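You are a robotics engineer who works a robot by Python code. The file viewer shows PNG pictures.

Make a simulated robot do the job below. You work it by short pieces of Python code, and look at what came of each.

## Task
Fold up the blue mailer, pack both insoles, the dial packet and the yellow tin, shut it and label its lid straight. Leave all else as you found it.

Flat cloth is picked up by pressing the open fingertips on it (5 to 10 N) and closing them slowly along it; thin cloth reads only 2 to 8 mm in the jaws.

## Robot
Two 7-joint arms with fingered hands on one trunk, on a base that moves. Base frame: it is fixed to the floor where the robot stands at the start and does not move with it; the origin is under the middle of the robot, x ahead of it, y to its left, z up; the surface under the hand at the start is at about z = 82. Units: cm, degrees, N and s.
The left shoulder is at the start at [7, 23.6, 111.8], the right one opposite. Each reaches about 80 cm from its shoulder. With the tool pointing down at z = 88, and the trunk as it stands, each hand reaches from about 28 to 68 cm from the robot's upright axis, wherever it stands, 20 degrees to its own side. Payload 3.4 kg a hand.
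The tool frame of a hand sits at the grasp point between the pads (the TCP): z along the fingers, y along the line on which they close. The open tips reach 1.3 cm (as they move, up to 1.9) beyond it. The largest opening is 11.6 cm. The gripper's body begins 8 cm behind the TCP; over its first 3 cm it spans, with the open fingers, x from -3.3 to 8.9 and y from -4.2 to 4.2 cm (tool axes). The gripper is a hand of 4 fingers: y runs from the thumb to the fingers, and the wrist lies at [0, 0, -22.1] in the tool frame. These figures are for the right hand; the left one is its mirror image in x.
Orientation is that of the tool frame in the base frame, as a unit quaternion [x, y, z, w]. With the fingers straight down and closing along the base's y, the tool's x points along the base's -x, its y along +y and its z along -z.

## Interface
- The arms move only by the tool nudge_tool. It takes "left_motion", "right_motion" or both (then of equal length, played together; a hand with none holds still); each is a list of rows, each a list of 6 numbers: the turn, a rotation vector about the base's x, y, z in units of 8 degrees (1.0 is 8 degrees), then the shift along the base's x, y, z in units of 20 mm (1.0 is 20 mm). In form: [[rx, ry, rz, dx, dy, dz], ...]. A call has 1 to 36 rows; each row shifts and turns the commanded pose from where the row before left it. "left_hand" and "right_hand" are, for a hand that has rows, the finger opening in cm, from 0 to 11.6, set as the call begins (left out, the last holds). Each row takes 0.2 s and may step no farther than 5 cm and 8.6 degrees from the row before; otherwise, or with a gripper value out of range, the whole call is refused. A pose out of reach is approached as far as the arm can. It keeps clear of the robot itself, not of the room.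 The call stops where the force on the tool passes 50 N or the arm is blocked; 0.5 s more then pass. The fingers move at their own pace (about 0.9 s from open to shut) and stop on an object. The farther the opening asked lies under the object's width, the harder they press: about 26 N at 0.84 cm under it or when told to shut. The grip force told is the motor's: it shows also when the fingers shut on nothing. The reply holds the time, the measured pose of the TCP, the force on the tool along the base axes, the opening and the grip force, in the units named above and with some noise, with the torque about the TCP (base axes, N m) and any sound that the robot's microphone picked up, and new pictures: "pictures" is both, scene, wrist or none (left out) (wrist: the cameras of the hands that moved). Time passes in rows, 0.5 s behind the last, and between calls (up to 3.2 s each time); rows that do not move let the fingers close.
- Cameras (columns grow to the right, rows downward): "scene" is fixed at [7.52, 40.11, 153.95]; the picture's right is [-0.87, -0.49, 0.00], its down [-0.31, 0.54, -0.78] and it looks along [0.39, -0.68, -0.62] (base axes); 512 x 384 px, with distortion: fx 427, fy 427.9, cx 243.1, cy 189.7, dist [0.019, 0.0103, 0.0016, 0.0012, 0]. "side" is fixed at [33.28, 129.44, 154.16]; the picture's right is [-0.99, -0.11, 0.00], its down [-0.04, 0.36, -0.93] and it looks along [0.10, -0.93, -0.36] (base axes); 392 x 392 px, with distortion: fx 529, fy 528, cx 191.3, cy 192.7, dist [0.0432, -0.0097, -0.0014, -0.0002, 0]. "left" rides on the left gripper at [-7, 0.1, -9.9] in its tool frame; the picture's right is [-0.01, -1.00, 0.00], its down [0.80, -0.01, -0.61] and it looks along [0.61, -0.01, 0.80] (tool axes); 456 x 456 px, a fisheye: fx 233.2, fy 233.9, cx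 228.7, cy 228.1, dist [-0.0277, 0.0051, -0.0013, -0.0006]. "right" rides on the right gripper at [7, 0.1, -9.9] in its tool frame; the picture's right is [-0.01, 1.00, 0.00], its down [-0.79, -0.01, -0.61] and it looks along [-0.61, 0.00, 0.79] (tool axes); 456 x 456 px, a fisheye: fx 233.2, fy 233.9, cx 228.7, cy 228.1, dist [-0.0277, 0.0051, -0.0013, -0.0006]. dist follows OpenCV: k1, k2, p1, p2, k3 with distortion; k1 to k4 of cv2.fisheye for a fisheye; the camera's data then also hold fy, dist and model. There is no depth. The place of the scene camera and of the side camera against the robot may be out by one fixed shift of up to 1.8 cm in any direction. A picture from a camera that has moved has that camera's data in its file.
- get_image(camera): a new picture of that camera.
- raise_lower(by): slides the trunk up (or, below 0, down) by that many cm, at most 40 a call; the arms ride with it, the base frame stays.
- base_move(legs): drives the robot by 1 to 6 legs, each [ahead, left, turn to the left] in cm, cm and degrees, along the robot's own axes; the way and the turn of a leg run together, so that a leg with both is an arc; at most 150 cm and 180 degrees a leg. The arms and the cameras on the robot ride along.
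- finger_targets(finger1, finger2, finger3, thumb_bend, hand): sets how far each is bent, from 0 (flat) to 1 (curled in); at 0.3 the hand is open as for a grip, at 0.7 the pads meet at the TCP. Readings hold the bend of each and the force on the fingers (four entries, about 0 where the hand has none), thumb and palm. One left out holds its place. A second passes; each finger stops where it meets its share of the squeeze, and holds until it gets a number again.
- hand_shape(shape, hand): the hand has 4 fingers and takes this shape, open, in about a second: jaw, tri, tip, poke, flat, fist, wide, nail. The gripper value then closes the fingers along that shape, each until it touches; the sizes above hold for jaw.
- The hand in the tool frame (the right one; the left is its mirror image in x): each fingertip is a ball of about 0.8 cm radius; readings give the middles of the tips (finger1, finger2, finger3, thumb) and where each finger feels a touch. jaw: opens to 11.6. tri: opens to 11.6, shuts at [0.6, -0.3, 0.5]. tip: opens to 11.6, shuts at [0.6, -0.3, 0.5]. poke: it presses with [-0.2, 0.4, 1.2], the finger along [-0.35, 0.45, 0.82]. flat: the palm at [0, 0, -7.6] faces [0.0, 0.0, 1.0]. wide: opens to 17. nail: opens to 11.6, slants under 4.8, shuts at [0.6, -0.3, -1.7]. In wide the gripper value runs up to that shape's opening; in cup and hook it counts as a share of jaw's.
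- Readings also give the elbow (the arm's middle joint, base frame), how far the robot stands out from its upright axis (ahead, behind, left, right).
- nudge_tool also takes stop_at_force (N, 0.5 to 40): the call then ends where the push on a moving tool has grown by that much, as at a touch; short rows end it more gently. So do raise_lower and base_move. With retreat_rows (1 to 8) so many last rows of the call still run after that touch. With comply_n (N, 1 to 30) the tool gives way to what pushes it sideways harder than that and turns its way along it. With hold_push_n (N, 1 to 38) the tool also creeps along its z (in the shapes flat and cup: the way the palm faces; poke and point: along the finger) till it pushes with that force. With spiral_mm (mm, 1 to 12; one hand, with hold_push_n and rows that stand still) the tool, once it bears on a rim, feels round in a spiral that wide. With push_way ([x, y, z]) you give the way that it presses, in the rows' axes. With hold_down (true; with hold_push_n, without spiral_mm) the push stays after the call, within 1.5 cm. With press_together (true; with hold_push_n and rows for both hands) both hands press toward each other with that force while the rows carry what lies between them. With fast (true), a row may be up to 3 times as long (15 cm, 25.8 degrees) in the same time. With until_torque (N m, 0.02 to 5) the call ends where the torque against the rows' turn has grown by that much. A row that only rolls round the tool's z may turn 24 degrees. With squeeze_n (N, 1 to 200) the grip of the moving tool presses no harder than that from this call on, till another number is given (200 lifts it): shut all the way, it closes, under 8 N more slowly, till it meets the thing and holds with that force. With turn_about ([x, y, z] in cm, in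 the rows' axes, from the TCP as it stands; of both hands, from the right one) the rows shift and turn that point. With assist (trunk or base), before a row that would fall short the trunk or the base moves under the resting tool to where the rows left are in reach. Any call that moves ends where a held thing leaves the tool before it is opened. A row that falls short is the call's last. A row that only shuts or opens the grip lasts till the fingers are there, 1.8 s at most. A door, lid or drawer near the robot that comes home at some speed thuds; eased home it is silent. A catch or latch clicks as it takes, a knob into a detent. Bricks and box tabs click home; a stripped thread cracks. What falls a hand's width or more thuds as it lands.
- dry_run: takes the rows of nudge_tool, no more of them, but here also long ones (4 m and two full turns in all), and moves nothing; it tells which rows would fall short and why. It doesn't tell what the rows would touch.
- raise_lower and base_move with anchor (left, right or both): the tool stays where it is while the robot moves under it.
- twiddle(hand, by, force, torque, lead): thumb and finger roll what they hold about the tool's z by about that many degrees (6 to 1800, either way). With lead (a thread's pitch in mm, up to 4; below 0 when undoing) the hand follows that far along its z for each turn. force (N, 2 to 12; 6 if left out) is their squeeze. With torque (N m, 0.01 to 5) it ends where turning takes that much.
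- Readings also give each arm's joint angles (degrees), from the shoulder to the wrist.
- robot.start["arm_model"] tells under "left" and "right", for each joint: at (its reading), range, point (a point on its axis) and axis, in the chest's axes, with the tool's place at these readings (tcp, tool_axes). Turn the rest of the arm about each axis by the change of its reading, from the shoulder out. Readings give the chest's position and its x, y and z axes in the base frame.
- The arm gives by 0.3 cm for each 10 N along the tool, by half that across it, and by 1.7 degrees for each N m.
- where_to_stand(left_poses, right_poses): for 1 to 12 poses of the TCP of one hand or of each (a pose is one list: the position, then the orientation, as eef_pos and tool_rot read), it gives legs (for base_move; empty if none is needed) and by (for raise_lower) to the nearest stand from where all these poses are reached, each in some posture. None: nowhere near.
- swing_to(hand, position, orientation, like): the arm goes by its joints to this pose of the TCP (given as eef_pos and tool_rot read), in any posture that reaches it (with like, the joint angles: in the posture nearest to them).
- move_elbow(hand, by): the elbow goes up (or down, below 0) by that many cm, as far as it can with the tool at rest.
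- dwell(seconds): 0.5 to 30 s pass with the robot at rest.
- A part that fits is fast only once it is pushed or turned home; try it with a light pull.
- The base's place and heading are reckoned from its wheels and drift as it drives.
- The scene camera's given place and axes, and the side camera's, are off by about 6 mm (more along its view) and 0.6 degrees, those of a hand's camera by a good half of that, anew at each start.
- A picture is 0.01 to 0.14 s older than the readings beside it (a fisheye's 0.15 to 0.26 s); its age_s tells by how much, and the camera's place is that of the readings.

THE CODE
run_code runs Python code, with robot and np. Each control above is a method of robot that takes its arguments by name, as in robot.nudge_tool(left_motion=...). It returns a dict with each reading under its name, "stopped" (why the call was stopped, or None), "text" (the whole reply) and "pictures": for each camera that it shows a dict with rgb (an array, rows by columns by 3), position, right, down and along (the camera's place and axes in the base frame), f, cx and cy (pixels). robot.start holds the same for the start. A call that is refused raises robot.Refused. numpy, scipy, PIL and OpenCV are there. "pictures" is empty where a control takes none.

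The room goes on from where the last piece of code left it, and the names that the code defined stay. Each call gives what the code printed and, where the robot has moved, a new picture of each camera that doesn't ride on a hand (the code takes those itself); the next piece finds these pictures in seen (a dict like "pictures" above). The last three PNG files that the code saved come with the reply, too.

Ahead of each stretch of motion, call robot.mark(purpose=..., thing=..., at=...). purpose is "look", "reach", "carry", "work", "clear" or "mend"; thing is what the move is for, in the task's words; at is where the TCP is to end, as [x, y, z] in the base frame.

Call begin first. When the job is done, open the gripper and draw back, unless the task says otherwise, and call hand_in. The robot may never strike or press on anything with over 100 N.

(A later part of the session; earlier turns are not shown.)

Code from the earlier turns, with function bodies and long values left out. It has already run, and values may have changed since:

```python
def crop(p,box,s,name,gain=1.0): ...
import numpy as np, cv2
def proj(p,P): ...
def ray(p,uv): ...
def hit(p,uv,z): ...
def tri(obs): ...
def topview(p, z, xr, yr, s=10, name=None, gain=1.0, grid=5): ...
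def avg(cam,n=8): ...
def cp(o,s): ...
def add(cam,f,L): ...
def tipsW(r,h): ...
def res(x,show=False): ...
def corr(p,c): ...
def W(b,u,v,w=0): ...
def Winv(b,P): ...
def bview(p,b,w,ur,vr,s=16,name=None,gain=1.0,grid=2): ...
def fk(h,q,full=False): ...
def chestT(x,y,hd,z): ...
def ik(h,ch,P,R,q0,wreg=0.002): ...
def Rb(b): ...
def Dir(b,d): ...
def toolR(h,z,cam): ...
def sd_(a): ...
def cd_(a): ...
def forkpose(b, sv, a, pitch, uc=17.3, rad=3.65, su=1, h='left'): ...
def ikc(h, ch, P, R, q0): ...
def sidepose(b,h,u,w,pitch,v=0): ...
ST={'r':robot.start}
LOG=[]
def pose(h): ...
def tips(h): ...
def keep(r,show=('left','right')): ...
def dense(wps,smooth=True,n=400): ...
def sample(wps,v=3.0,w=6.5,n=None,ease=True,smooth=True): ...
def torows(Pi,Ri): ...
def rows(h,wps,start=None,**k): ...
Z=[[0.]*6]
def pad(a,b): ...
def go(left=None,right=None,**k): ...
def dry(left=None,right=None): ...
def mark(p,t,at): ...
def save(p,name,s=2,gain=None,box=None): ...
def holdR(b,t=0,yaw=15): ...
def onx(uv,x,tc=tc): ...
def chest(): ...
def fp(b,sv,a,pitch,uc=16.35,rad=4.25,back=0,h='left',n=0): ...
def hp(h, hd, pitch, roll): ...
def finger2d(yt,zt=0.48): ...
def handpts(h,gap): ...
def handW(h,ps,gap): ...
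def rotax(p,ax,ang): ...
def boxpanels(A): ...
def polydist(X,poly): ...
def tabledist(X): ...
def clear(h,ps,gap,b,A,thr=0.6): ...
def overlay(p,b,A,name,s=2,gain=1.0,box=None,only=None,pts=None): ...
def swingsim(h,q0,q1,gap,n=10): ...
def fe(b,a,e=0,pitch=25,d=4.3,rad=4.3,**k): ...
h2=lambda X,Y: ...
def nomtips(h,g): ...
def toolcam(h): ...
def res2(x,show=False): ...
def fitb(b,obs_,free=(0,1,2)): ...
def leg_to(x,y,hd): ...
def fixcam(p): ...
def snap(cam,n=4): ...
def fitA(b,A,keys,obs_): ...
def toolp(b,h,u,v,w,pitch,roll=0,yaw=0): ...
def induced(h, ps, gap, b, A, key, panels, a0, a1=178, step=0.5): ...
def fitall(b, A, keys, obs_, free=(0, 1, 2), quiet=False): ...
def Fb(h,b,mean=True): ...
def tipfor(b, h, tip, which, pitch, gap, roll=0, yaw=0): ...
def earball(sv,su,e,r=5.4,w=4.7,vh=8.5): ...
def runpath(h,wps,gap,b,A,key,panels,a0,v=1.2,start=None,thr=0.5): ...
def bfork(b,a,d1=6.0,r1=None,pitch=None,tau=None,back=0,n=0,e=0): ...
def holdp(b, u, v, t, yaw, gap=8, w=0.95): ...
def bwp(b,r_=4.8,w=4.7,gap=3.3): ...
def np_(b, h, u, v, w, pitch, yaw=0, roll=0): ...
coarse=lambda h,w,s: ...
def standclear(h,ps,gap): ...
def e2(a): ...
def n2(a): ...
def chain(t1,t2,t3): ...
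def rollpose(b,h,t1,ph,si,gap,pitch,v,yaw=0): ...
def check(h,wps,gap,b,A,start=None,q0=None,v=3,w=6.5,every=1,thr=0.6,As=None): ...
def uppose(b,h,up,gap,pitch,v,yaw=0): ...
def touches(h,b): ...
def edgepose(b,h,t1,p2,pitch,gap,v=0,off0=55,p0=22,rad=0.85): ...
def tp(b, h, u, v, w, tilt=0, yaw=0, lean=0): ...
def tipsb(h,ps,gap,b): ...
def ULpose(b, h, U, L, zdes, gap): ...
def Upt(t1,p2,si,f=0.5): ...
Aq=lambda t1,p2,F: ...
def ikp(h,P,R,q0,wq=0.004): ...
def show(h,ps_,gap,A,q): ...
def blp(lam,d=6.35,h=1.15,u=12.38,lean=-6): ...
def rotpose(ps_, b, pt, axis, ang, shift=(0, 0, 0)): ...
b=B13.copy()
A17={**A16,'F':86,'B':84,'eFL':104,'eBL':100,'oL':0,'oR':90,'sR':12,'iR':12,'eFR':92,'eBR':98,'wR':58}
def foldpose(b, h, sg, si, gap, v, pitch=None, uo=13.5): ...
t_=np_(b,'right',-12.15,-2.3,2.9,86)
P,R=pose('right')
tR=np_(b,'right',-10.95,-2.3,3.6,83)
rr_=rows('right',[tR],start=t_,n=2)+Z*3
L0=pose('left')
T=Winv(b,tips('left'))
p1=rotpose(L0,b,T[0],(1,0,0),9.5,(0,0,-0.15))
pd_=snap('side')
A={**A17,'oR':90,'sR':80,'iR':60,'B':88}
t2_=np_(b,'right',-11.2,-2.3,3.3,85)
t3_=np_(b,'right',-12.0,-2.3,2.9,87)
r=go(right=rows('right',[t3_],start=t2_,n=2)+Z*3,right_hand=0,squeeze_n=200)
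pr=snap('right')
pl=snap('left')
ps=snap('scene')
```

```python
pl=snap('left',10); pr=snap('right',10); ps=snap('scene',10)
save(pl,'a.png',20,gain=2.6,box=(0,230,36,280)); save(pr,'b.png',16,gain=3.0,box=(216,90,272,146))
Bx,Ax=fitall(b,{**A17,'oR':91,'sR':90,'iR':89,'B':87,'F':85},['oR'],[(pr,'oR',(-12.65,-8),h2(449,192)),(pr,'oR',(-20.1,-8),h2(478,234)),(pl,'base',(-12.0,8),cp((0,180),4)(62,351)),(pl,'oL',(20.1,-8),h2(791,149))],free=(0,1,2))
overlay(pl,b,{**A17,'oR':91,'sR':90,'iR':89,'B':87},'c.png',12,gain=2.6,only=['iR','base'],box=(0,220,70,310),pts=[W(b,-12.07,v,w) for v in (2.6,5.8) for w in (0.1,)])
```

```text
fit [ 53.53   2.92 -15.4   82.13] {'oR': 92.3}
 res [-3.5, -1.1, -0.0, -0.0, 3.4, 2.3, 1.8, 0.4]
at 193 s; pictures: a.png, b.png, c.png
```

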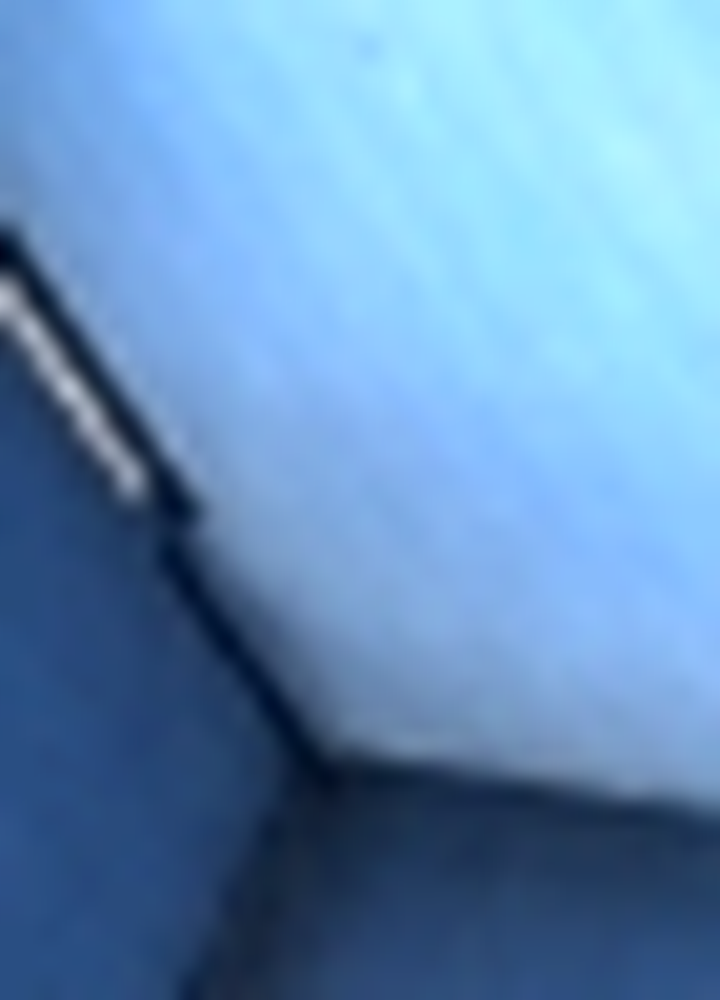

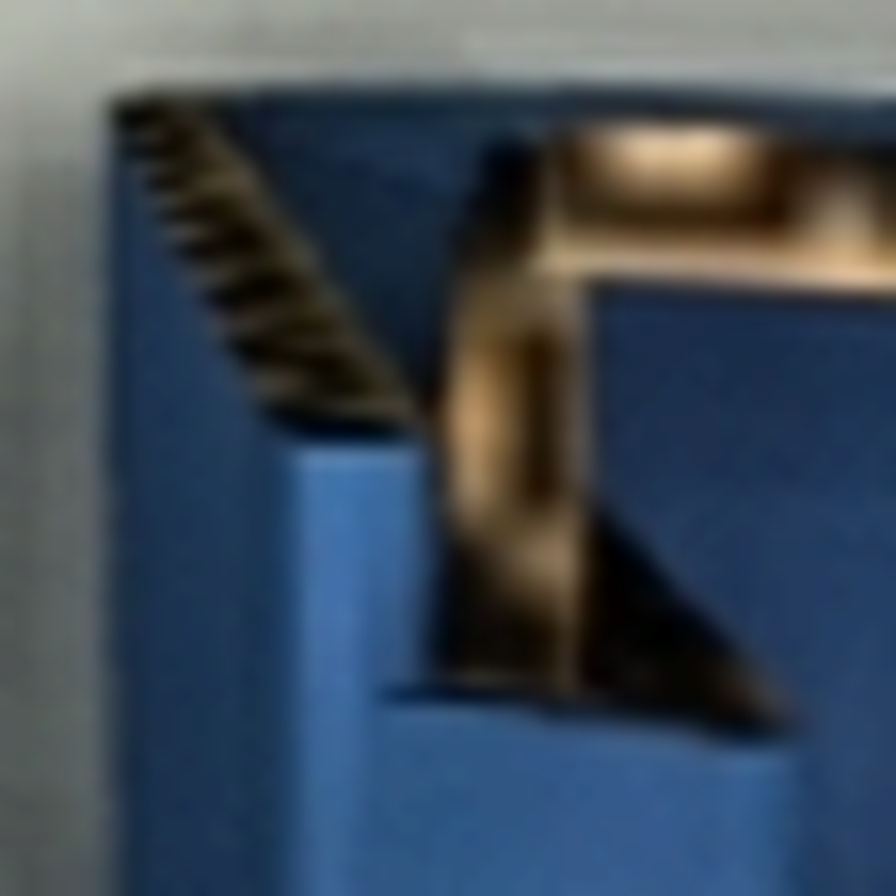

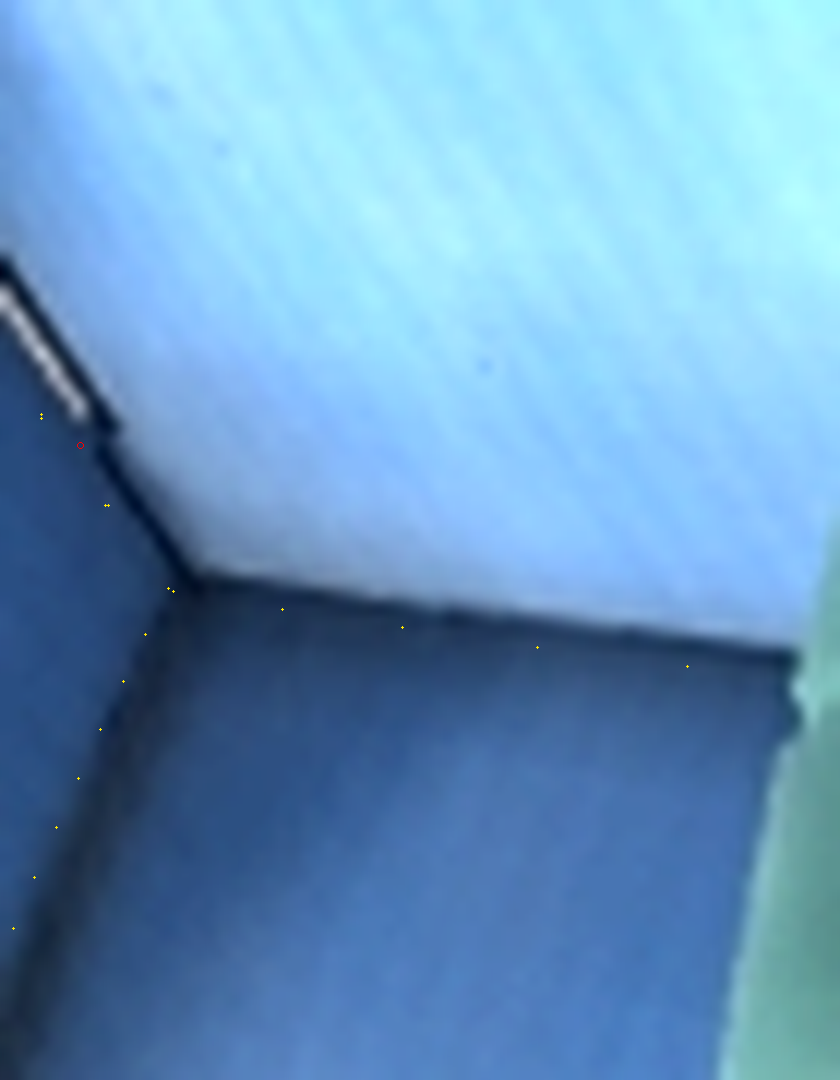

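```python
t4_=np_(b,'right',-12.0,-2.3,1.9,90)
mark('work','blue mailer right side wall',t4_[0])
r=go(right=Z*2+rows('right',[t4_],start=t3_,n=4,ease=False)+Z,right_hand=0,squeeze_n=9)
print(r['right_fingertips'],touches('right',b),Fb('right',b),Winv(b,tips('right')).round(2))
pl=snap('left',8); pr=snap('right',8)
save(pl,'a.png',20,gain=2.6,box=(0,230,36,280)); save(pr,'b.png',12,gain=3.0,box=(210,90,280,160))
```

```text
t 194.7 stopped: None
  | right joints allow a turn about the tool's z of: [20.0, -330.0]
  | stops so far: 1
  left P [56.58, 13.77, 83.81] F [-0.5, 2.1, 16.8] T [-0.25, 0.21, -0.05] gap 0.04 grip 25.5 ff [22.2, 9.5, 10.1, 0.0, 9.5, 0.0] q [68.3, 52.6, -77.1, 119.4, 71.6, -91.9, -19.5]
    left_touch [[-1.98, 1.22, 0.97], [1.69, 0.64, 0.56], [1.96, 0.41, -0.06], [-2.09, 0.46, -0.11]]
  right P [48.17, -8.38, 84.81] F [0.2, -5.1, 10.6] T [0.0, -0.06, -0.04] gap 1.58 grip 9.1 ff [3.2, 3.5, 7.3, 0.0, 4.4, 0.0] q [59.7, 25.3, -65.9, 105.8, -114.7, 105.6, 155.4]
    right_touch [[1.9, 0.63, 0.17], [-1.94, 0.6, 0.22], [-1.94, -0.29, 0.19], [1.87, -0.24, 0.21]]
[[1.85, 1.25, 0.15], [-1.88, 1.23, 0.32], [-1.92, -0.95, 0.2], [1.93, -0.86, 0.14]] [(0, [-11.46, -4.06, 2.5], [-0.62, -0.05, -0.02]), (1, [-11.5, -0.22, 2.48], [-0.63, 0.06, 0.1]), (2, [-12.39, -0.22, 2.5], [0.66, 0.02, 0.01]), (3, [-12.33, -4.03, 2.46], [0.62, 0.06, -0.07])] [-4.85  1.59 10.6 ] [[-10.84  -4.01   2.52]
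 [-10.87  -0.28   2.38]
 [-13.05  -0.24   2.49]
 [-12.95  -4.09   2.52]]
at 195 s; pictures: scene, side, a.png, b.png
```

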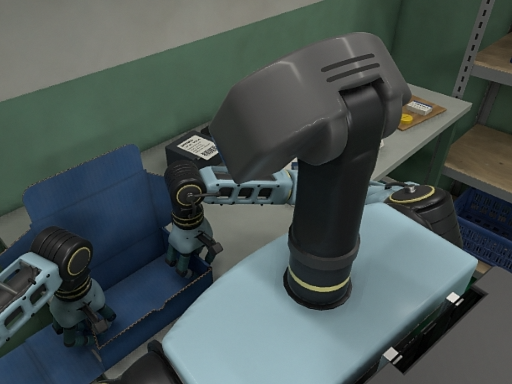

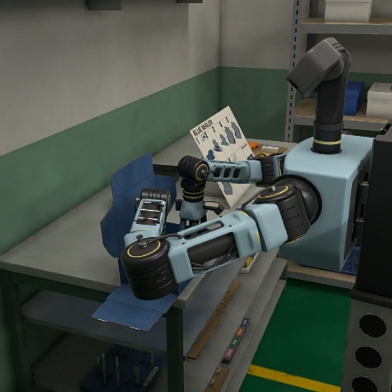

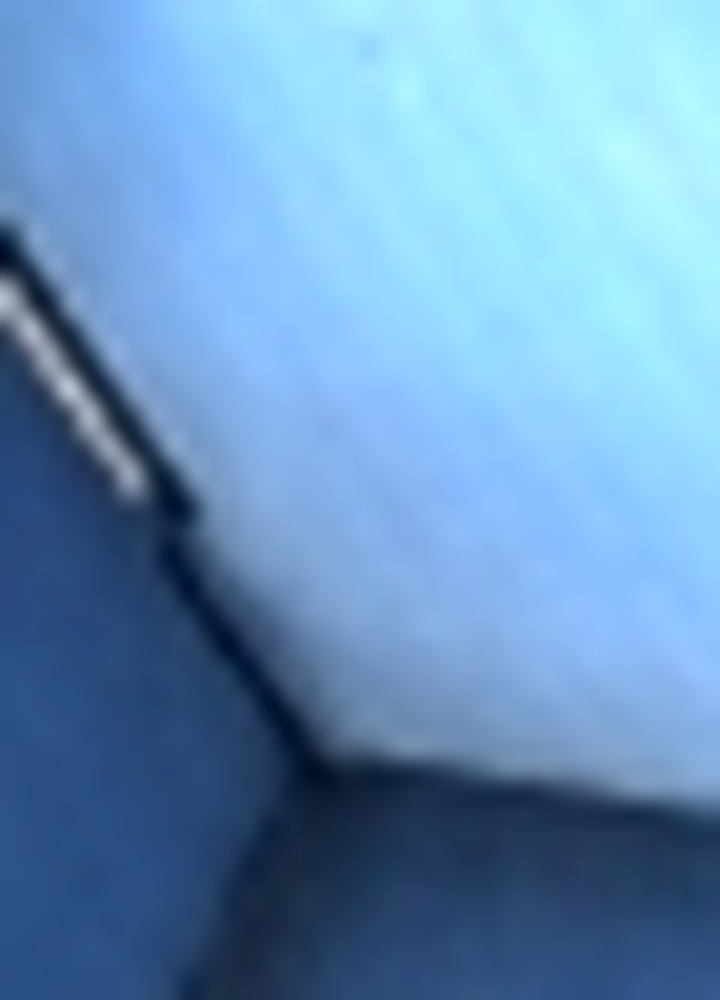

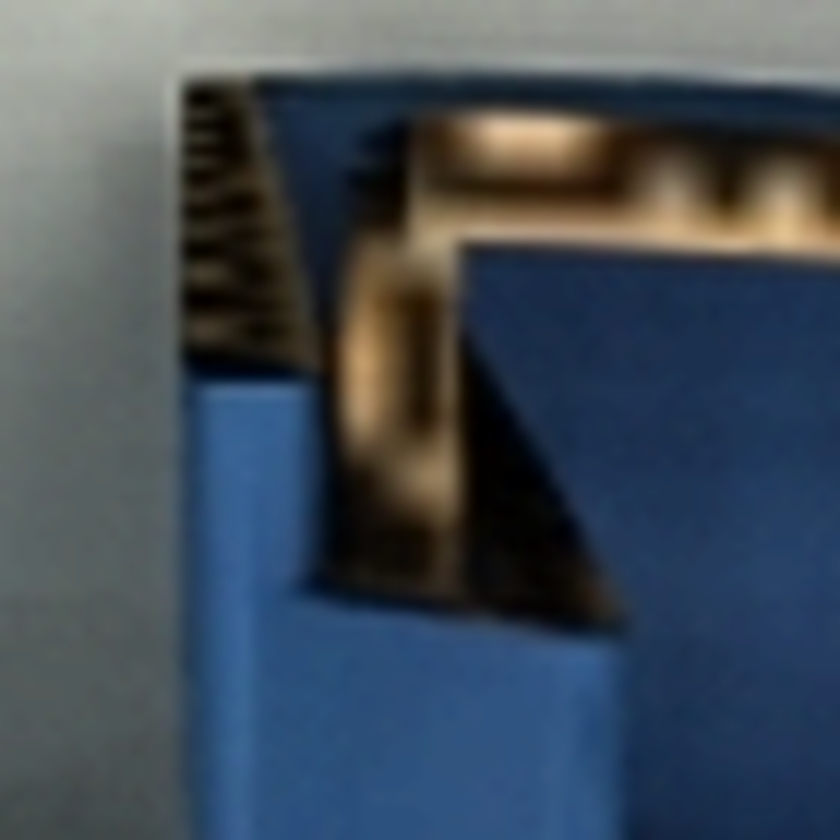

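```python
import inspect
pS=snap('scene',4); pD=snap('side',4); pL=snap('left',3); pR=snap('right',3)
save(pS,'a.png',2); save(pD,'b.png',2.5 if False else 2)
from PIL import Image
I1=save(pL,'l.png',2); I2=save(pR,'r.png',2)
J=Image.new('RGB',(I1.width*2,I1.height)); J.paste(I1,(0,0)); J.paste(I2,(I1.width,0)); 
import os
save(pS,'a.png',2); save(pD,'b.png',2); J.save('c.png')
print(ST['r']['text'])
```

```text
clock: 194.7
left_eef_pos: [56.58, 13.77, 83.81]
left_tool_rot: [0.989, -0.139, 0.041, -0.005]
left_force: [-0.5, 2.1, 16.8]
left_wrist_torque: [-0.25, 0.21, -0.05]
left_finger_gap: 0.04
left_grasp_force: 25.5
left_shape: fingers
left_bend: [0.66, 0.67, 0.74, 0.81]
left_finger forces: [22.2, 9.5, 10.1, 0.0, 9.5, 0.0]
left_fingertips: [[-1.85, 1.44, 0.57], [1.93, 1.15, 0.41], [1.85, -0.18, -0.02], [-1.87, -0.07, -0.04]]
left_touch: [[-1.98, 1.22, 0.97], [1.69, 0.64, 0.56], [1.96, 0.41, -0.06], [-2.09, 0.46, -0.11]]
left_joint angles: [68.3, 52.6, -77.1, 119.4, 71.6, -91.9, -19.5]
left_elbow: [50.16, 44.12, 105.36]
right_eef_pos: [48.17, -8.38, 84.81]
right_tool_rot: [0.139, 0.99, 0.002, 0.004]
right_force: [0.2, -5.1, 10.6]
right_wrist_torque: [0.0, -0.06, -0.04]
right_finger_gap: 1.58
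right_grasp_force: 9.1
right_shape: jaw
right_bend: [0.68, 0.68, 0.7, 0.66]
right_finger forces: [3.2, 3.5, 7.3, 0.0, 4.4, 0.0]
right_fingertips: [[1.85, 1.25, 0.15], [-1.88, 1.23, 0.32], [-1.92, -0.95, 0.2], [1.93, -0.86, 0.14]]
right_touch: [[1.9, 0.63, 0.17], [-1.94, 0.6, 0.22], [-1.94, -0.29, 0.19], [1.87, -0.24, 0.21]]
right_joint angles: [59.7, 25.3, -65.9, 105.8, -114.7, 105.6, 155.4]
right_elbow: [26.91, -29.23, 99.85]
right joints allow a turn about the tool's z of: [20.0, -330.0]
trunk travel left (down, up): [-62.4, 31.6]
robot x, y, heading: [11.24, 12.66, -21.6]
stands out: [46.5, 26.3, 50.2, 39.7]
chest position: [11.06, 12.47, 111.71]
chest axes: [[0.9291, -0.3699, -0.0001], [0.3699, 0.9291, 0.0005], [-0.0001, -0.0005, 1.0]]
stops so far: 1
at 195 s; pictures: a.png, b.png, c.png
```

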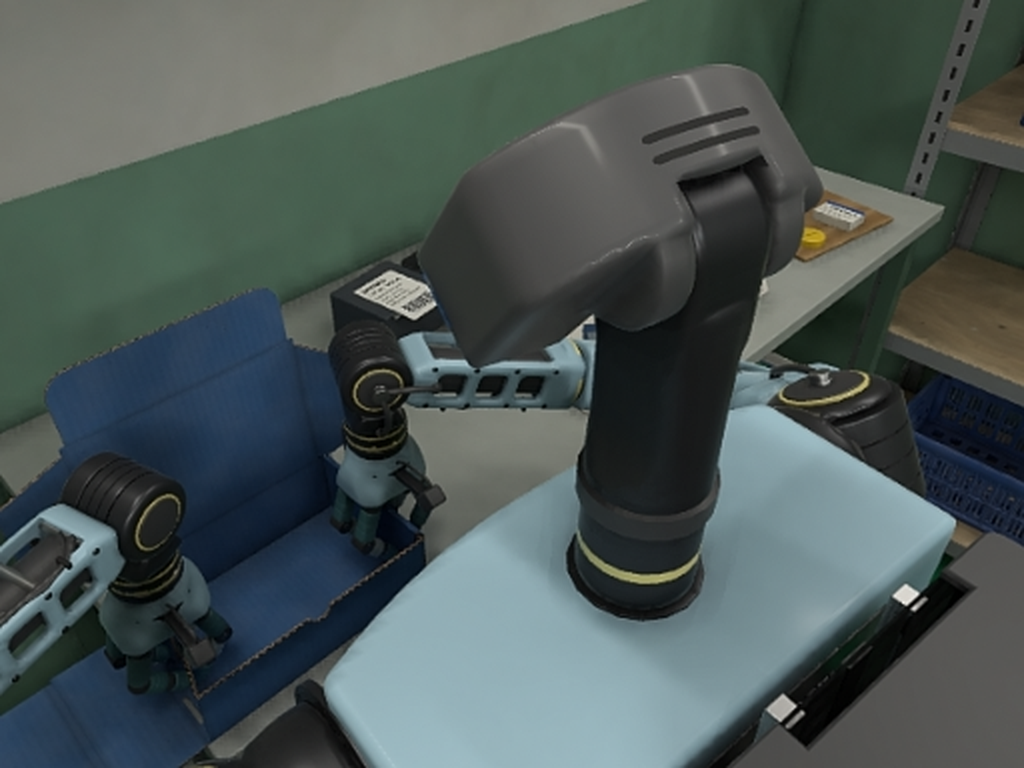

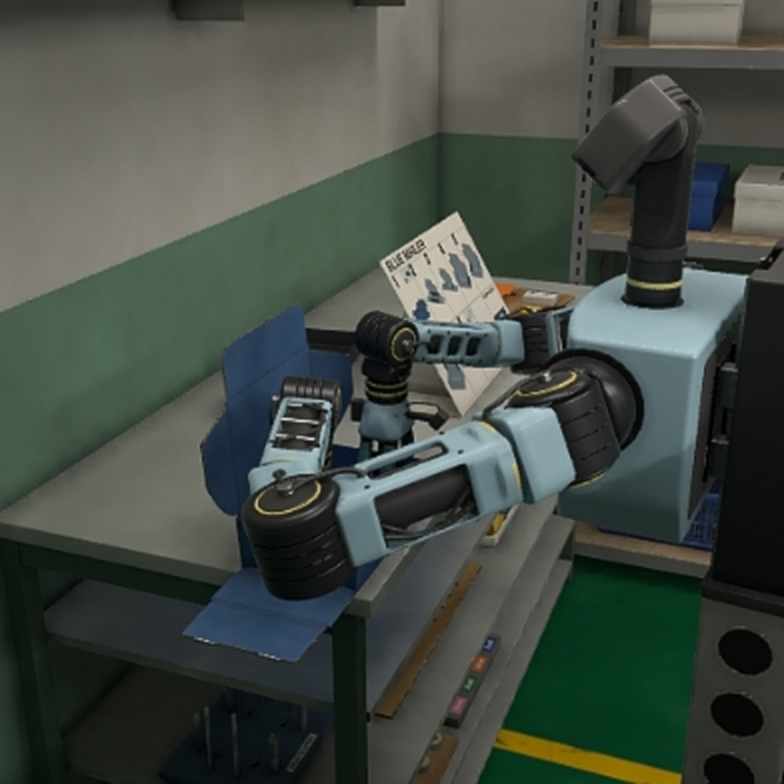

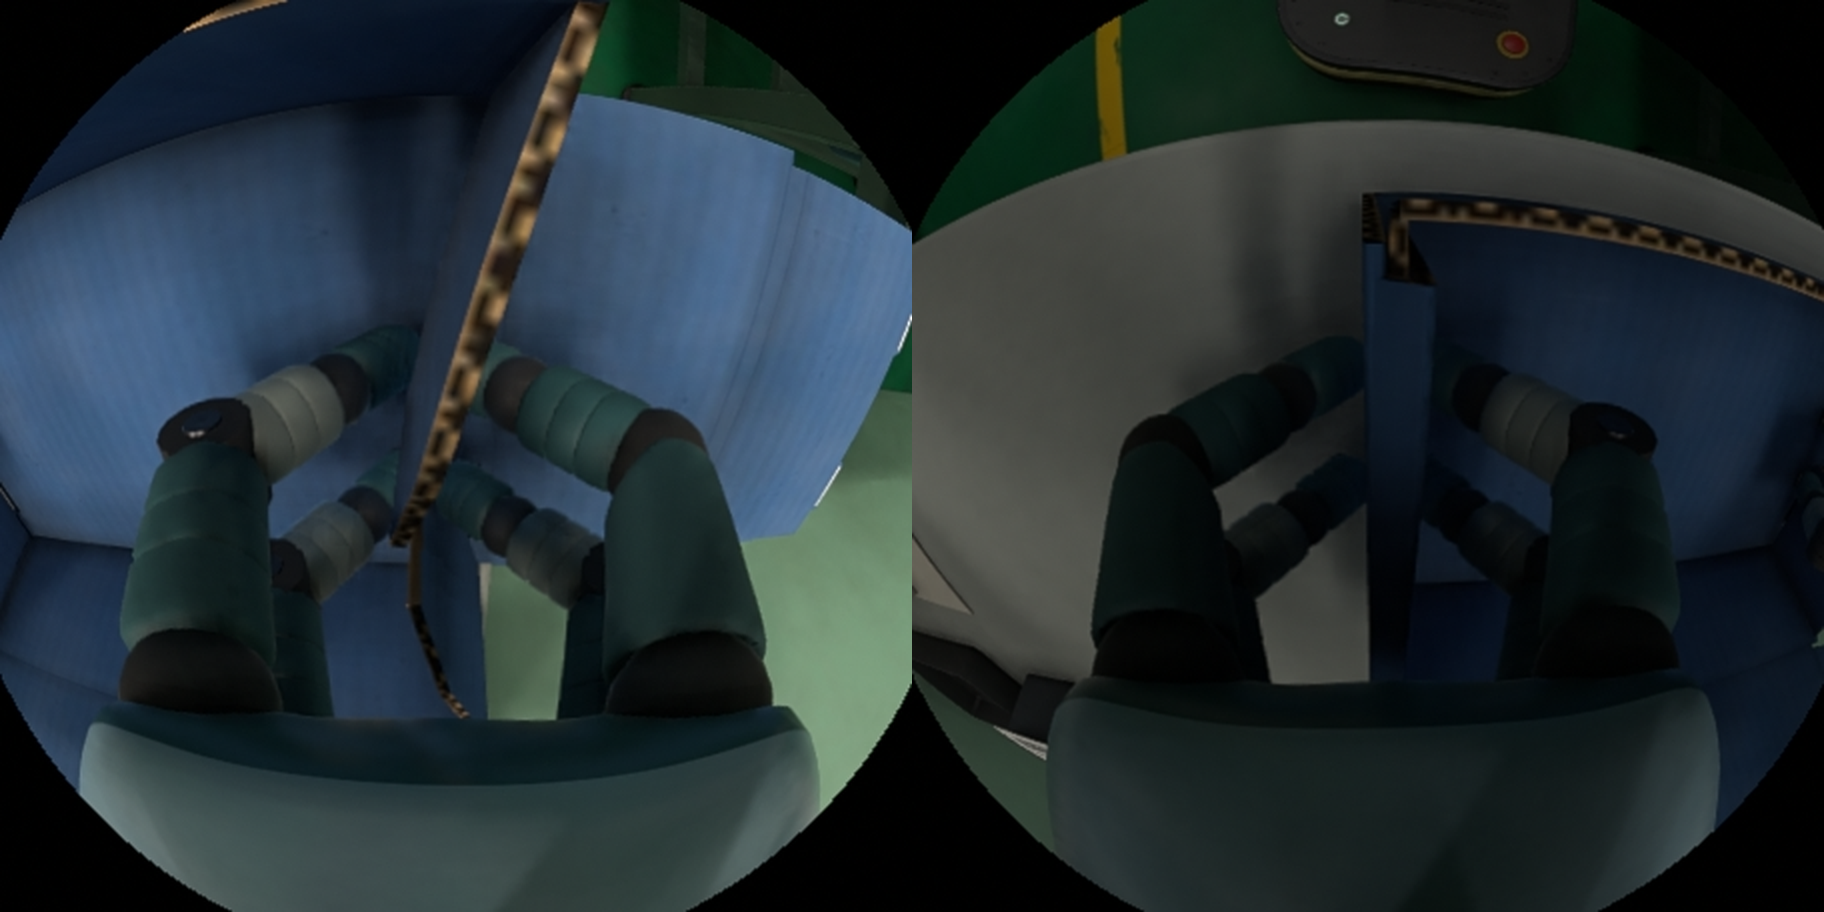

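```python
print(b, Winv(b,pose('right')[0]).round(2), Winv(b,t4_[0]).round(2)); print(Winv(b,tips('right')).round(2)); print(touches('right',b))
for L_ in LOG[-8:]:
    ft=np.array(L_['right_fingertips']); print(L_['clock'],L_['right_finger_gap'],L_['right_grasp_force'],ft[:,1],ft[:,2],L_['right_finger forces'],L_['right_force'])
print(A17)
A18=dict(A17); A18.update(oR=90,sR=65,iR=115)
def tiltpose(b,h,uc,vf,wf,th):
    # front tips (x=1.9) at (uc,vf,wf), wrist tilted to the front by th
    return tp(b,h,uc,vf+1.9*cd_(th),wf+1.9*sd_(th),th)
uc=-12.05
wps=[tiltpose(b,'right',uc,-3.2,2.5,12),tiltpose(b,'right',uc,-1.7,2.5,26),tiltpose(b,'right',uc,-0.8,2.4,38)]
rr,q=check('right',wps,1.0,b,A18,start=t4_,v=1.2,w=6)
for th in (30,34,38,42):
    ps=tiltpose(b,'right',uc,-0.8,1.7,th)
    print(th,[Winv(b,ps[0]+ps[1]@np.array(x)).round(2) for x in ([2.8,0,-8],[3.3,0,-7.6],[7.5,0,-11],[8.9,0,-9.5],[6,0,-9.3])])
dry(right=rr)
crop(pS,(150,150,250,300),8,'a.png',1.6)
crop(pR,(150,70,330,360),4,'b.png',2.5)
```

```text
[ 53.56520798   2.66042076 -15.92545839  82.13      ] [-12.1   -2.16   2.68] [-12.    -2.3    2.38]
[[-10.84  -4.01   2.52]
 [-10.87  -0.28   2.38]
 [-13.05  -0.24   2.49]
 [-12.95  -4.09   2.52]]
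[(0, [-11.46, -4.06, 2.5], [-0.62, -0.05, -0.02]), (1, [-11.5, -0.22, 2.48], [-0.63, 0.06, 0.1]), (2, [-12.39, -0.22, 2.5], [0.66, 0.02, 0.01]), (3, [-12.33, -4.03, 2.46], [0.62, 0.06, -0.07])]
169.9 5.54 0.8 [ 3.9   3.93 -3.39 -3.39] [0.5  0.46 0.39 0.39] [1.0, 1.0, 0.1, 0.0, 0.2, 0.0] [-0.2, -0.2, 2.1]
171.2 4.27 5.2 [ 3.11  3.06 -2.45 -2.73] [0.52 0.44 0.25 0.44] [1.6, 1.4, 0.5, 0.1, 0.1, 0.0] [-1.3, 2.4, 2.2]
172.9 4.38 5.3 [ 3.42  3.42 -2.45 -2.73] [0.42 0.34 0.25 0.44] [5.0, 4.8, 0.1, 0.0, 0.1, 0.0] [3.5, 6.2, 7.2]
181.7 4.38 4.7 [ 3.42  3.42 -2.45 -2.73] [0.42 0.34 0.25 0.44] [4.6, 4.2, 0.1, 0.1, 0.0, 0.1] [4.0, 4.4, 7.0]
189.5 4.09 0.1 [ 2.88  2.84 -2.78 -2.81] [0.38 0.47 0.54 0.55] [0.9, 0.8, 0.1, 0.1, 0.0, 0.0] [0.5, 0.7, 0.5]
191.0 2.28 6.0 [ 1.56  1.47 -1.49 -1.68] [0.2  0.18 0.32 0.3 ] [0.9, 1.3, 5.8, 0.0, 5.6, 0.0] [-3.1, -8.5, -0.6]
192.7 1.57 24.7 [ 1.01  1.06 -0.82 -0.93] [0.05 0.22 0.15 0.13] [15.1, 15.0, 17.5, 0.1, 15.7, 0.0] [-2.2, -1.9, 0.3]
194.7 1.58 9.1 [ 1.25  1.23 -0.95 -0.86] [0.15 0.32 0.2  0.14] [3.2, 3.5, 7.3, 0.0, 4.4, 0.0] [0.2, -5.1, 10.6]
{'F': 86, 'eFL': 104, 'B': 84, 'eBL': 100, 'lid': -0.5802111610667791, 'eBR': 98, 'wR': 58, 'eFR': 92, 'oR': 90, 'sR': 12, 'iR': 12, 'oL': 0}
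[-12.   -2.3   2.4] ['eFR:tip 0.19', 'eBR:tip 0.33', 'oR:tip -0.25', 'iR:tip 0.38'] oth 12.1 q [  73.   28.  -81.  104. -104.   95.  159.] e 0.0 0.0 elb [-39. -16.  23.]
[-12.   -2.1   2.7] ['eFR:tip 0.21', 'eBR:tip 0.19', 'oR:tip -0.23', 'iR:tip 0.40'] oth 12.1 q [  74.   29.  -81.  107. -106.   94.  160.] e 0.0 0.0 elb [-40. -16.  23.]
[-12.   -1.7   3.1] ['eFR:tip 0.25', 'eBR:tip -0.09', 'oR:tip -0.21', 'iR:tip 0.38'] oth 12.3 q [  70.   30.  -77.  111. -113.   96.  161.] e 0.0 0.0 elb [-40. -17.  21.]
[-12.1  -1.3   3.4] ['eFR:tip 0.28', 'eBR:tip -0.32', 'oR:tip -0.20', 'iR:tip 0.36'] oth 12.6 q [  64.   30.  -72.  115. -122.   98.  161.] e 0.0 0.0 elb [-40. -18.  19.]
[-12.1  -0.8   3.6] ['eFR:tip 0.30', 'eBR:tip -0.32', 'oR:tip -0.20', 'iR:tip 0.36'] oth 12.9 q [  57.   29.  -68.  118. -132.  100.  159.] e 0.0 0.0 elb [-40. -19.  17.]
[-12.1  -0.3   3.7] ['eFR:tip 0.32', 'eBR:tip -0.26', 'oR:tip -0.20', 'iR:tip 0.37'] oth 13.3 q [  52.   29.  -65.  121. -141.  101.  158.] e 0.0 0.0 elb [-39. -20.  15.]
[-12.    0.    3.8] ['eFR:tip 0.34', 'eBR:tip -0.22', 'oR:tip -0.20', 'iR:tip 0.37'] oth 13.5 q [  52.   31.  -68.  124. -147.   99.  160.] e 0.0 0.0 elb [-40. -20.  15.]
[-12.    0.3   3.9] ['eFR:tip 0.35', 'eBR:tip -0.20', 'oR:tip -0.20', 'iR:tip 0.37'] oth 13.5 q [  51.   32.  -70.  126. -153.   97.  162.] e 0.0 0.0 elb [-41. -21.  15.]
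[-12.1   0.4   3.9] ['eFR:tip 0.36', 'eBR:tip -0.19', 'oR:tip -0.20', 'iR:tip 0.37'] oth 13.5 q [  51.   33.  -72.  127. -157.   95.  163.] e 0.0 0.0 elb [-41. -21.  15.]
30 [array([-12.05,  -5.82,   8.59]), array([-12.05,  -6.05,   8.  ]), array([-12.05, -11.39,   8.84]), array([-12.05, -11.85,   6.84]), array([-12.05,  -9.24,   8.12])]
34 [array([-12.05,  -6.29,   8.23]), array([-12.05,  -6.48,   7.62]), array([-12.05, -11.86,   8.09]), array([-12.05, -12.18,   6.06]), array([-12.05,  -9.67,   7.52])]
38 [array([-12.05,  -6.73,   7.83]), array([-12.05,  -6.88,   7.21]), array([-12.05, -12.28,   7.3 ]), array([-12.05, -12.46,   5.25]), array([-12.05, -10.05,   6.88])]
42 [array([-12.05,  -7.14,   7.4 ]), array([-12.05,  -7.25,   6.77]), array([-12.05, -12.64,   6.48]), array([-12.05, -12.68,   4.43]), array([-12.05, -10.39,   6.22])]
dry [8] every row is in reach
right fingertips at the last pose, as now bent (base frame): [[49.7, -7.5, 84.6], [52.6, -8.3, 86.9], [52.0, -10.3, 87.0], [49.1, -9.5, 84.6]]
at 195 s; pictures: scene, side, a.png, b.png
```

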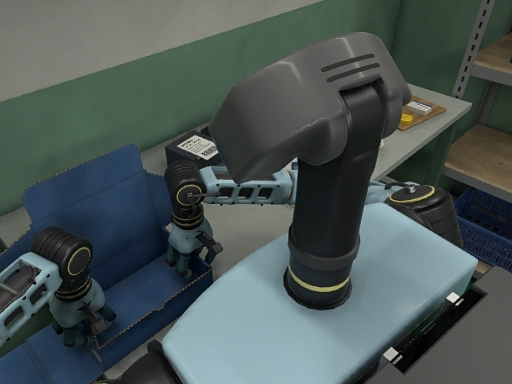

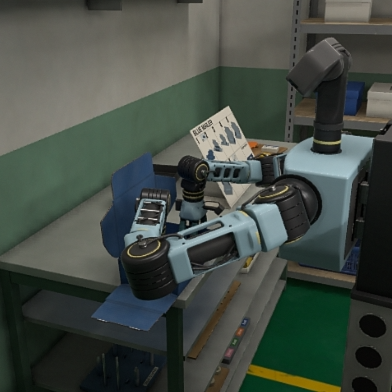

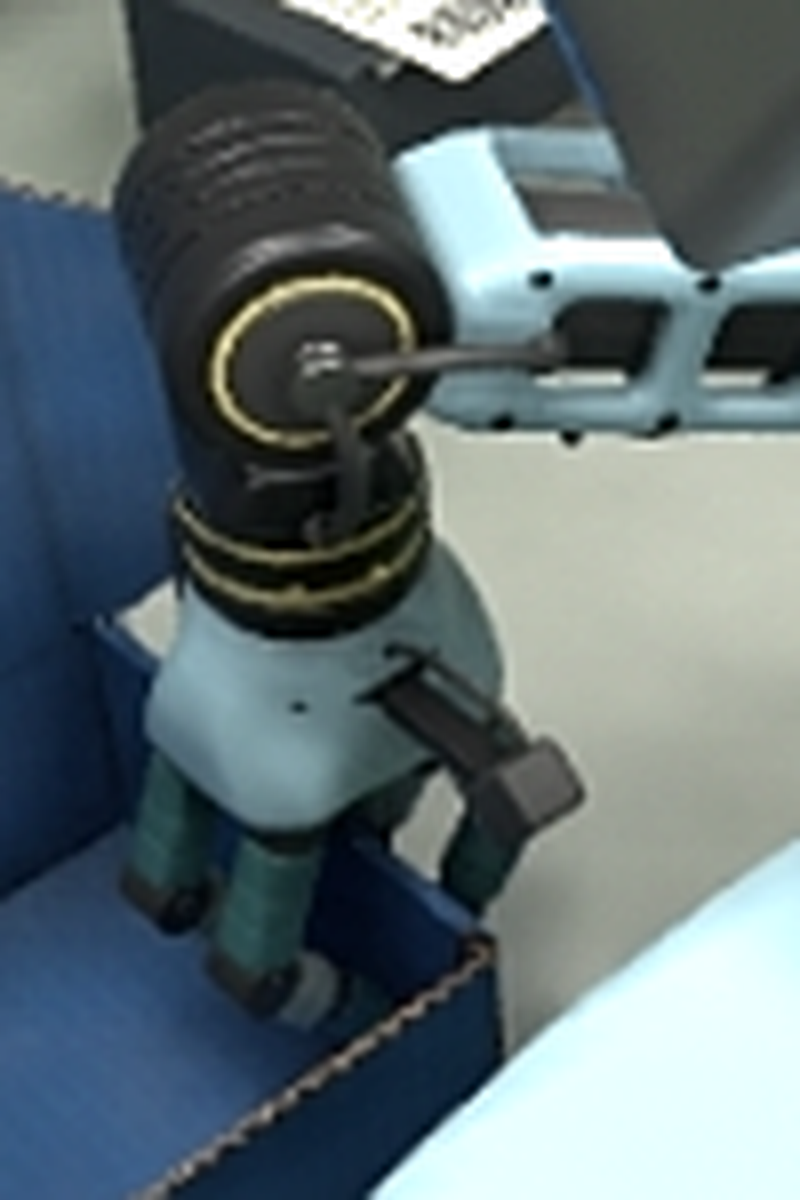

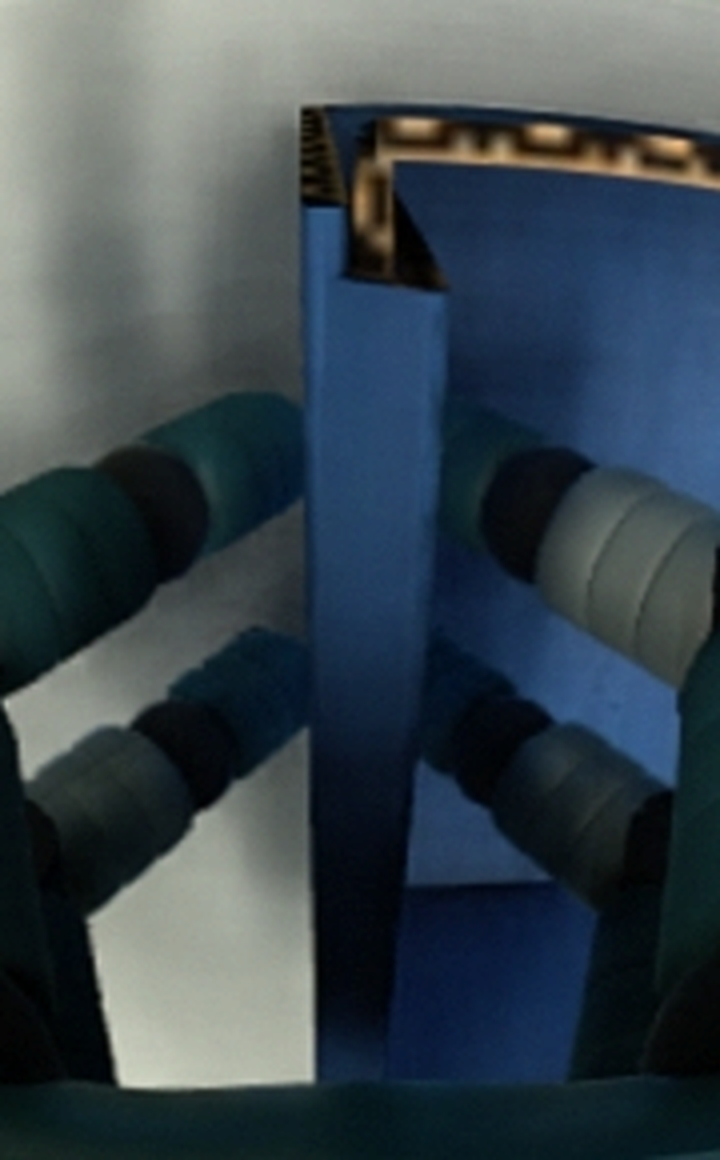

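```python
print('strip end',Winv(b,hit(pR,(255,142),b[3]+7.75)).round(2),'front top',Winv(b,hit(pR,(270,101),b[3]+7.2)).round(2))
uc=-11.97
wps=[tiltpose(b,'right',uc,-3.2,2.6,12),tiltpose(b,'right',uc,-1.7,2.6,26),tiltpose(b,'right',uc,-0.7,2.6,38)]
t5_=wps[-1]
rr=rows('right',wps,start=t4_,v=1.2,w=6)
mark('work','blue mailer, right side wall',t5_[0])
r=go(right=rr,right_hand=1.4)
print(Winv(b,tips('right')).round(2)); print(touches('right',b)); print(Winv(b,pose('right')[0]).round(2),Winv(b,t5_[0]).round(2))
pR=snap('right',3); pS=snap('scene',4)
crop(pS,(140,150,260,300),7,'a.png',1.4)
crop(pR,(60,40,400,400),3,'b.png',2.2)
```

```text
strip end [-11.7   -7.74   7.75] front top [-11.32  -8.61   7.2 ]
t 196.9 stopped: None
  | right joints allow a turn about the tool's z of: [20.0, -360.0]
  | stops so far: 1
  left P [56.71, 13.73, 83.98] F [3.4, 0.4, 16.8] T [-0.31, 0.24, 0.1] gap 0.05 grip 25.7 ff [22.9, 10.0, 11.0, 0.0, 8.2, 0.0] q [68.3, 52.6, -77.1, 119.4, 71.6, -91.8, -19.2]
    left_touch [[-2.15, 1.35, 1.08], [1.72, 0.71, 0.51], [2.06, 0.37, -0.05], [-2.1, 0.44, -0.08]]
  right P [50.84, -8.96, 86.15] F [-0.3, 1.2, 1.3] T [0.0, -0.01, 0.01] gap 1.51 grip 4.1 ff [1.3, 0.2, 0.1, 0.0, 0.4, 0.0] q [56.9, 34.4, -77.1, 128.2, -153.5, 93.7, 167.2]
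    right_touch [[1.91, 1.01, 0.53], None, None, [1.77, -0.45, 0.37]]
[[-10.19  -0.76   2.53]
 [-10.26   2.34   4.95]
 [-13.09   2.3    4.82]
 [-13.23  -0.69   2.47]]
[(0, [-10.92, -0.61, 2.42], [-0.73, 0.15, -0.11]), (3, [-12.38, -0.59, 2.63], [0.85, 0.1, 0.16])]
[-11.92   0.57   4.02] [-11.97   0.5    4.15]
at 197 s; pictures: scene, side, a.png, b.png
```

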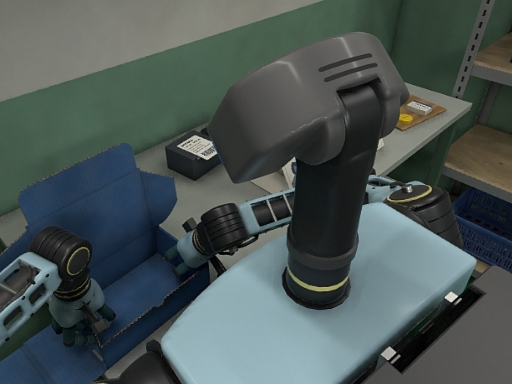

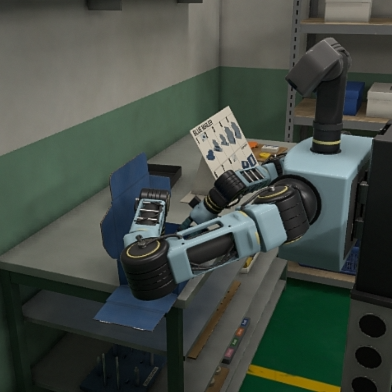

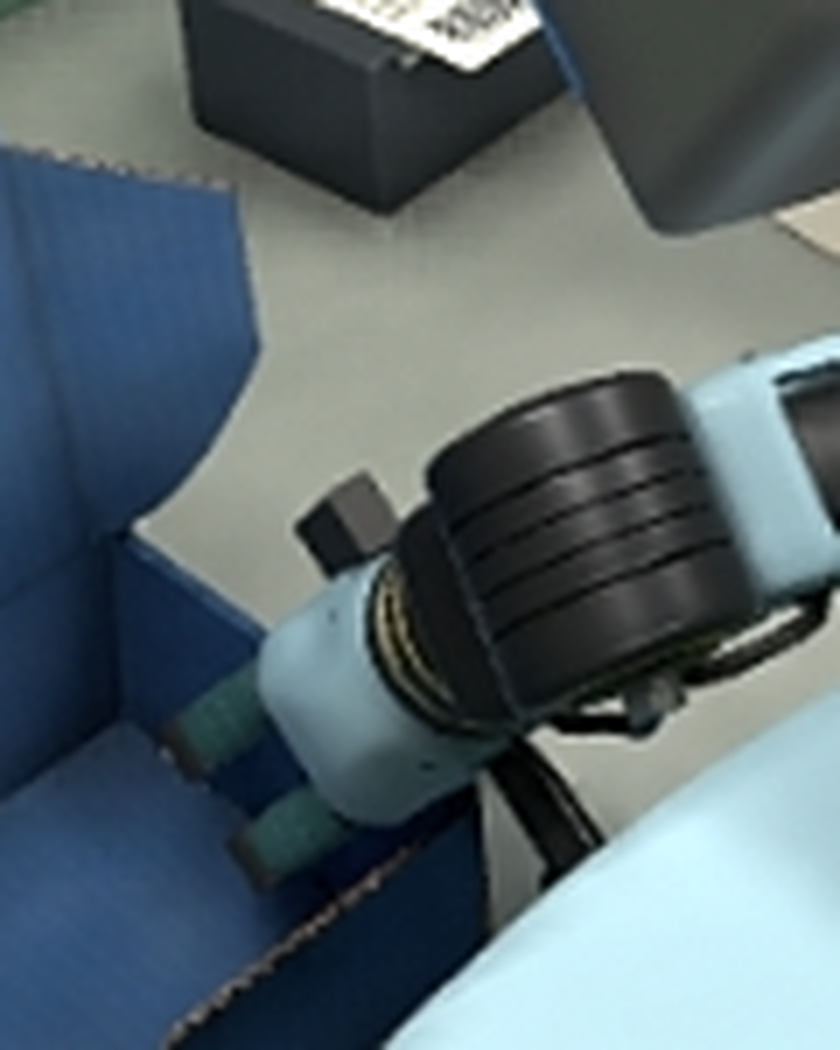

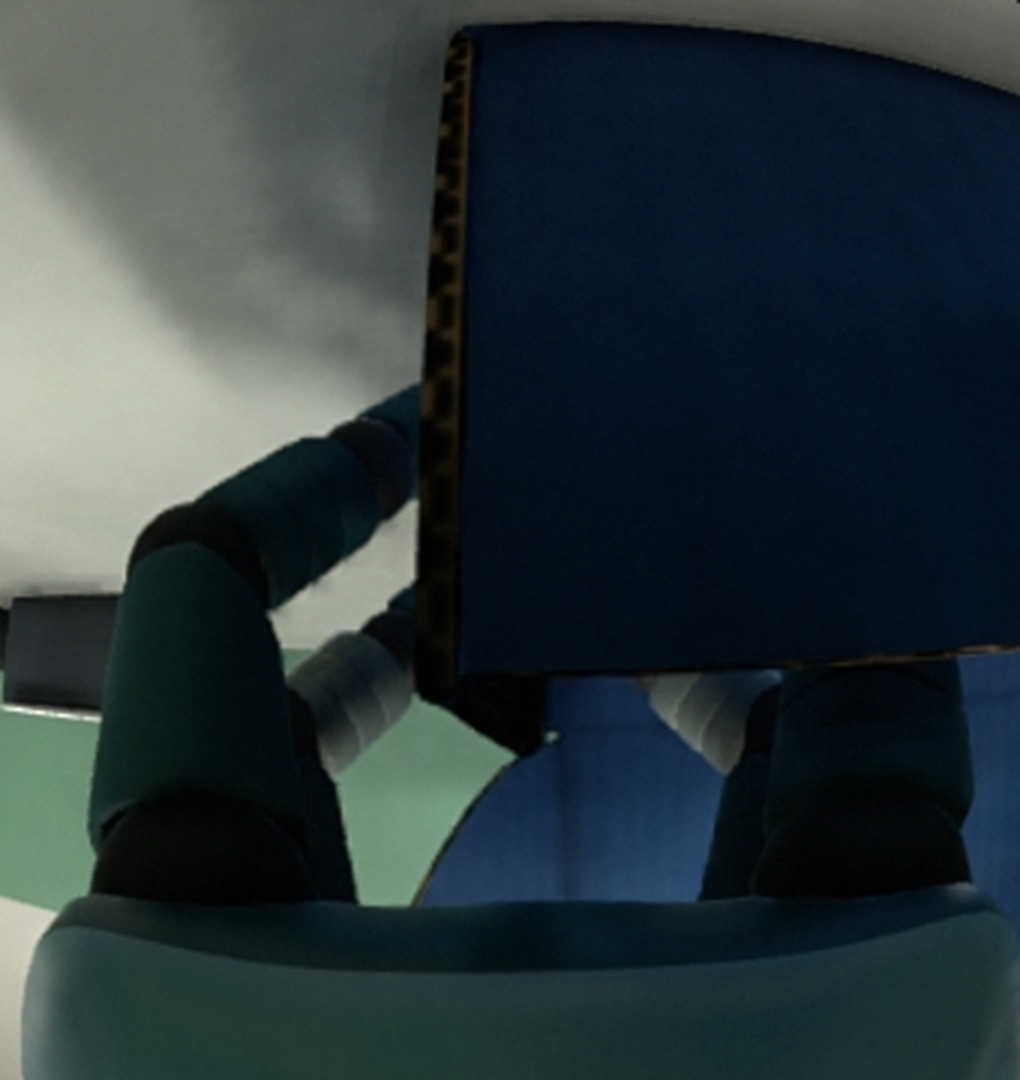

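```python
def px(x,y,o=(60,40),s=3): return (o[0]+x/s-.5,o[1]+y/s-.5)
print('FR bottom',Winv(b,hit(pR,px(465,27),b[3]+0.0)).round(2),'F bottom far',Winv(b,hit(pR,px(1015,94),b[3]+0.0)).round(2))
for v_ in (-8.6,-8.2,-7.8):
  for nm,pp in (('Ftop',px(457,675)),('Ftop2',px(1015,646)),('strip peak',px(527,757)),('outer top',px(425,700)),('palm',px(530,900))):
    o=Winv(b,pR['position']); X=Winv(b,hit(pR,pp,b[3]+(3 if pp[1]<280 else 12))); d=X-o; print(v_,nm,(o+d*(v_-o[1])/d[1]).round(2))
print(o)
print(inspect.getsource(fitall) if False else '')
Ax=dict(A18); Ax.update(F=86,B=87)
overlay(pS,b,Ax,'a.png',4,1.3,(0,130,240,384))
```

```text
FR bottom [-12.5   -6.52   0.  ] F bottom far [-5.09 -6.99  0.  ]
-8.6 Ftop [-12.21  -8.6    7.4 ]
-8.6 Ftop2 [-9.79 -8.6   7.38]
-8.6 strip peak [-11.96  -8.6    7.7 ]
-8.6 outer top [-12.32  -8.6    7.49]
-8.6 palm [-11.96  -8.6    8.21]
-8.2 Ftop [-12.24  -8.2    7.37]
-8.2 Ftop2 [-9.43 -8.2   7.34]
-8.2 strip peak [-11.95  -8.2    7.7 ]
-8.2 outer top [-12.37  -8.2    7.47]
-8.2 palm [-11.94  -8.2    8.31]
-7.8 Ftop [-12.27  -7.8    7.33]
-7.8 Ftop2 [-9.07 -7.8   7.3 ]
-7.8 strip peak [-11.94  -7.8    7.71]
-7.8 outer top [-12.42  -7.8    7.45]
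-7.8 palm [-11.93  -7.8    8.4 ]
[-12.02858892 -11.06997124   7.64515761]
at 197 s; pictures: a.png
```

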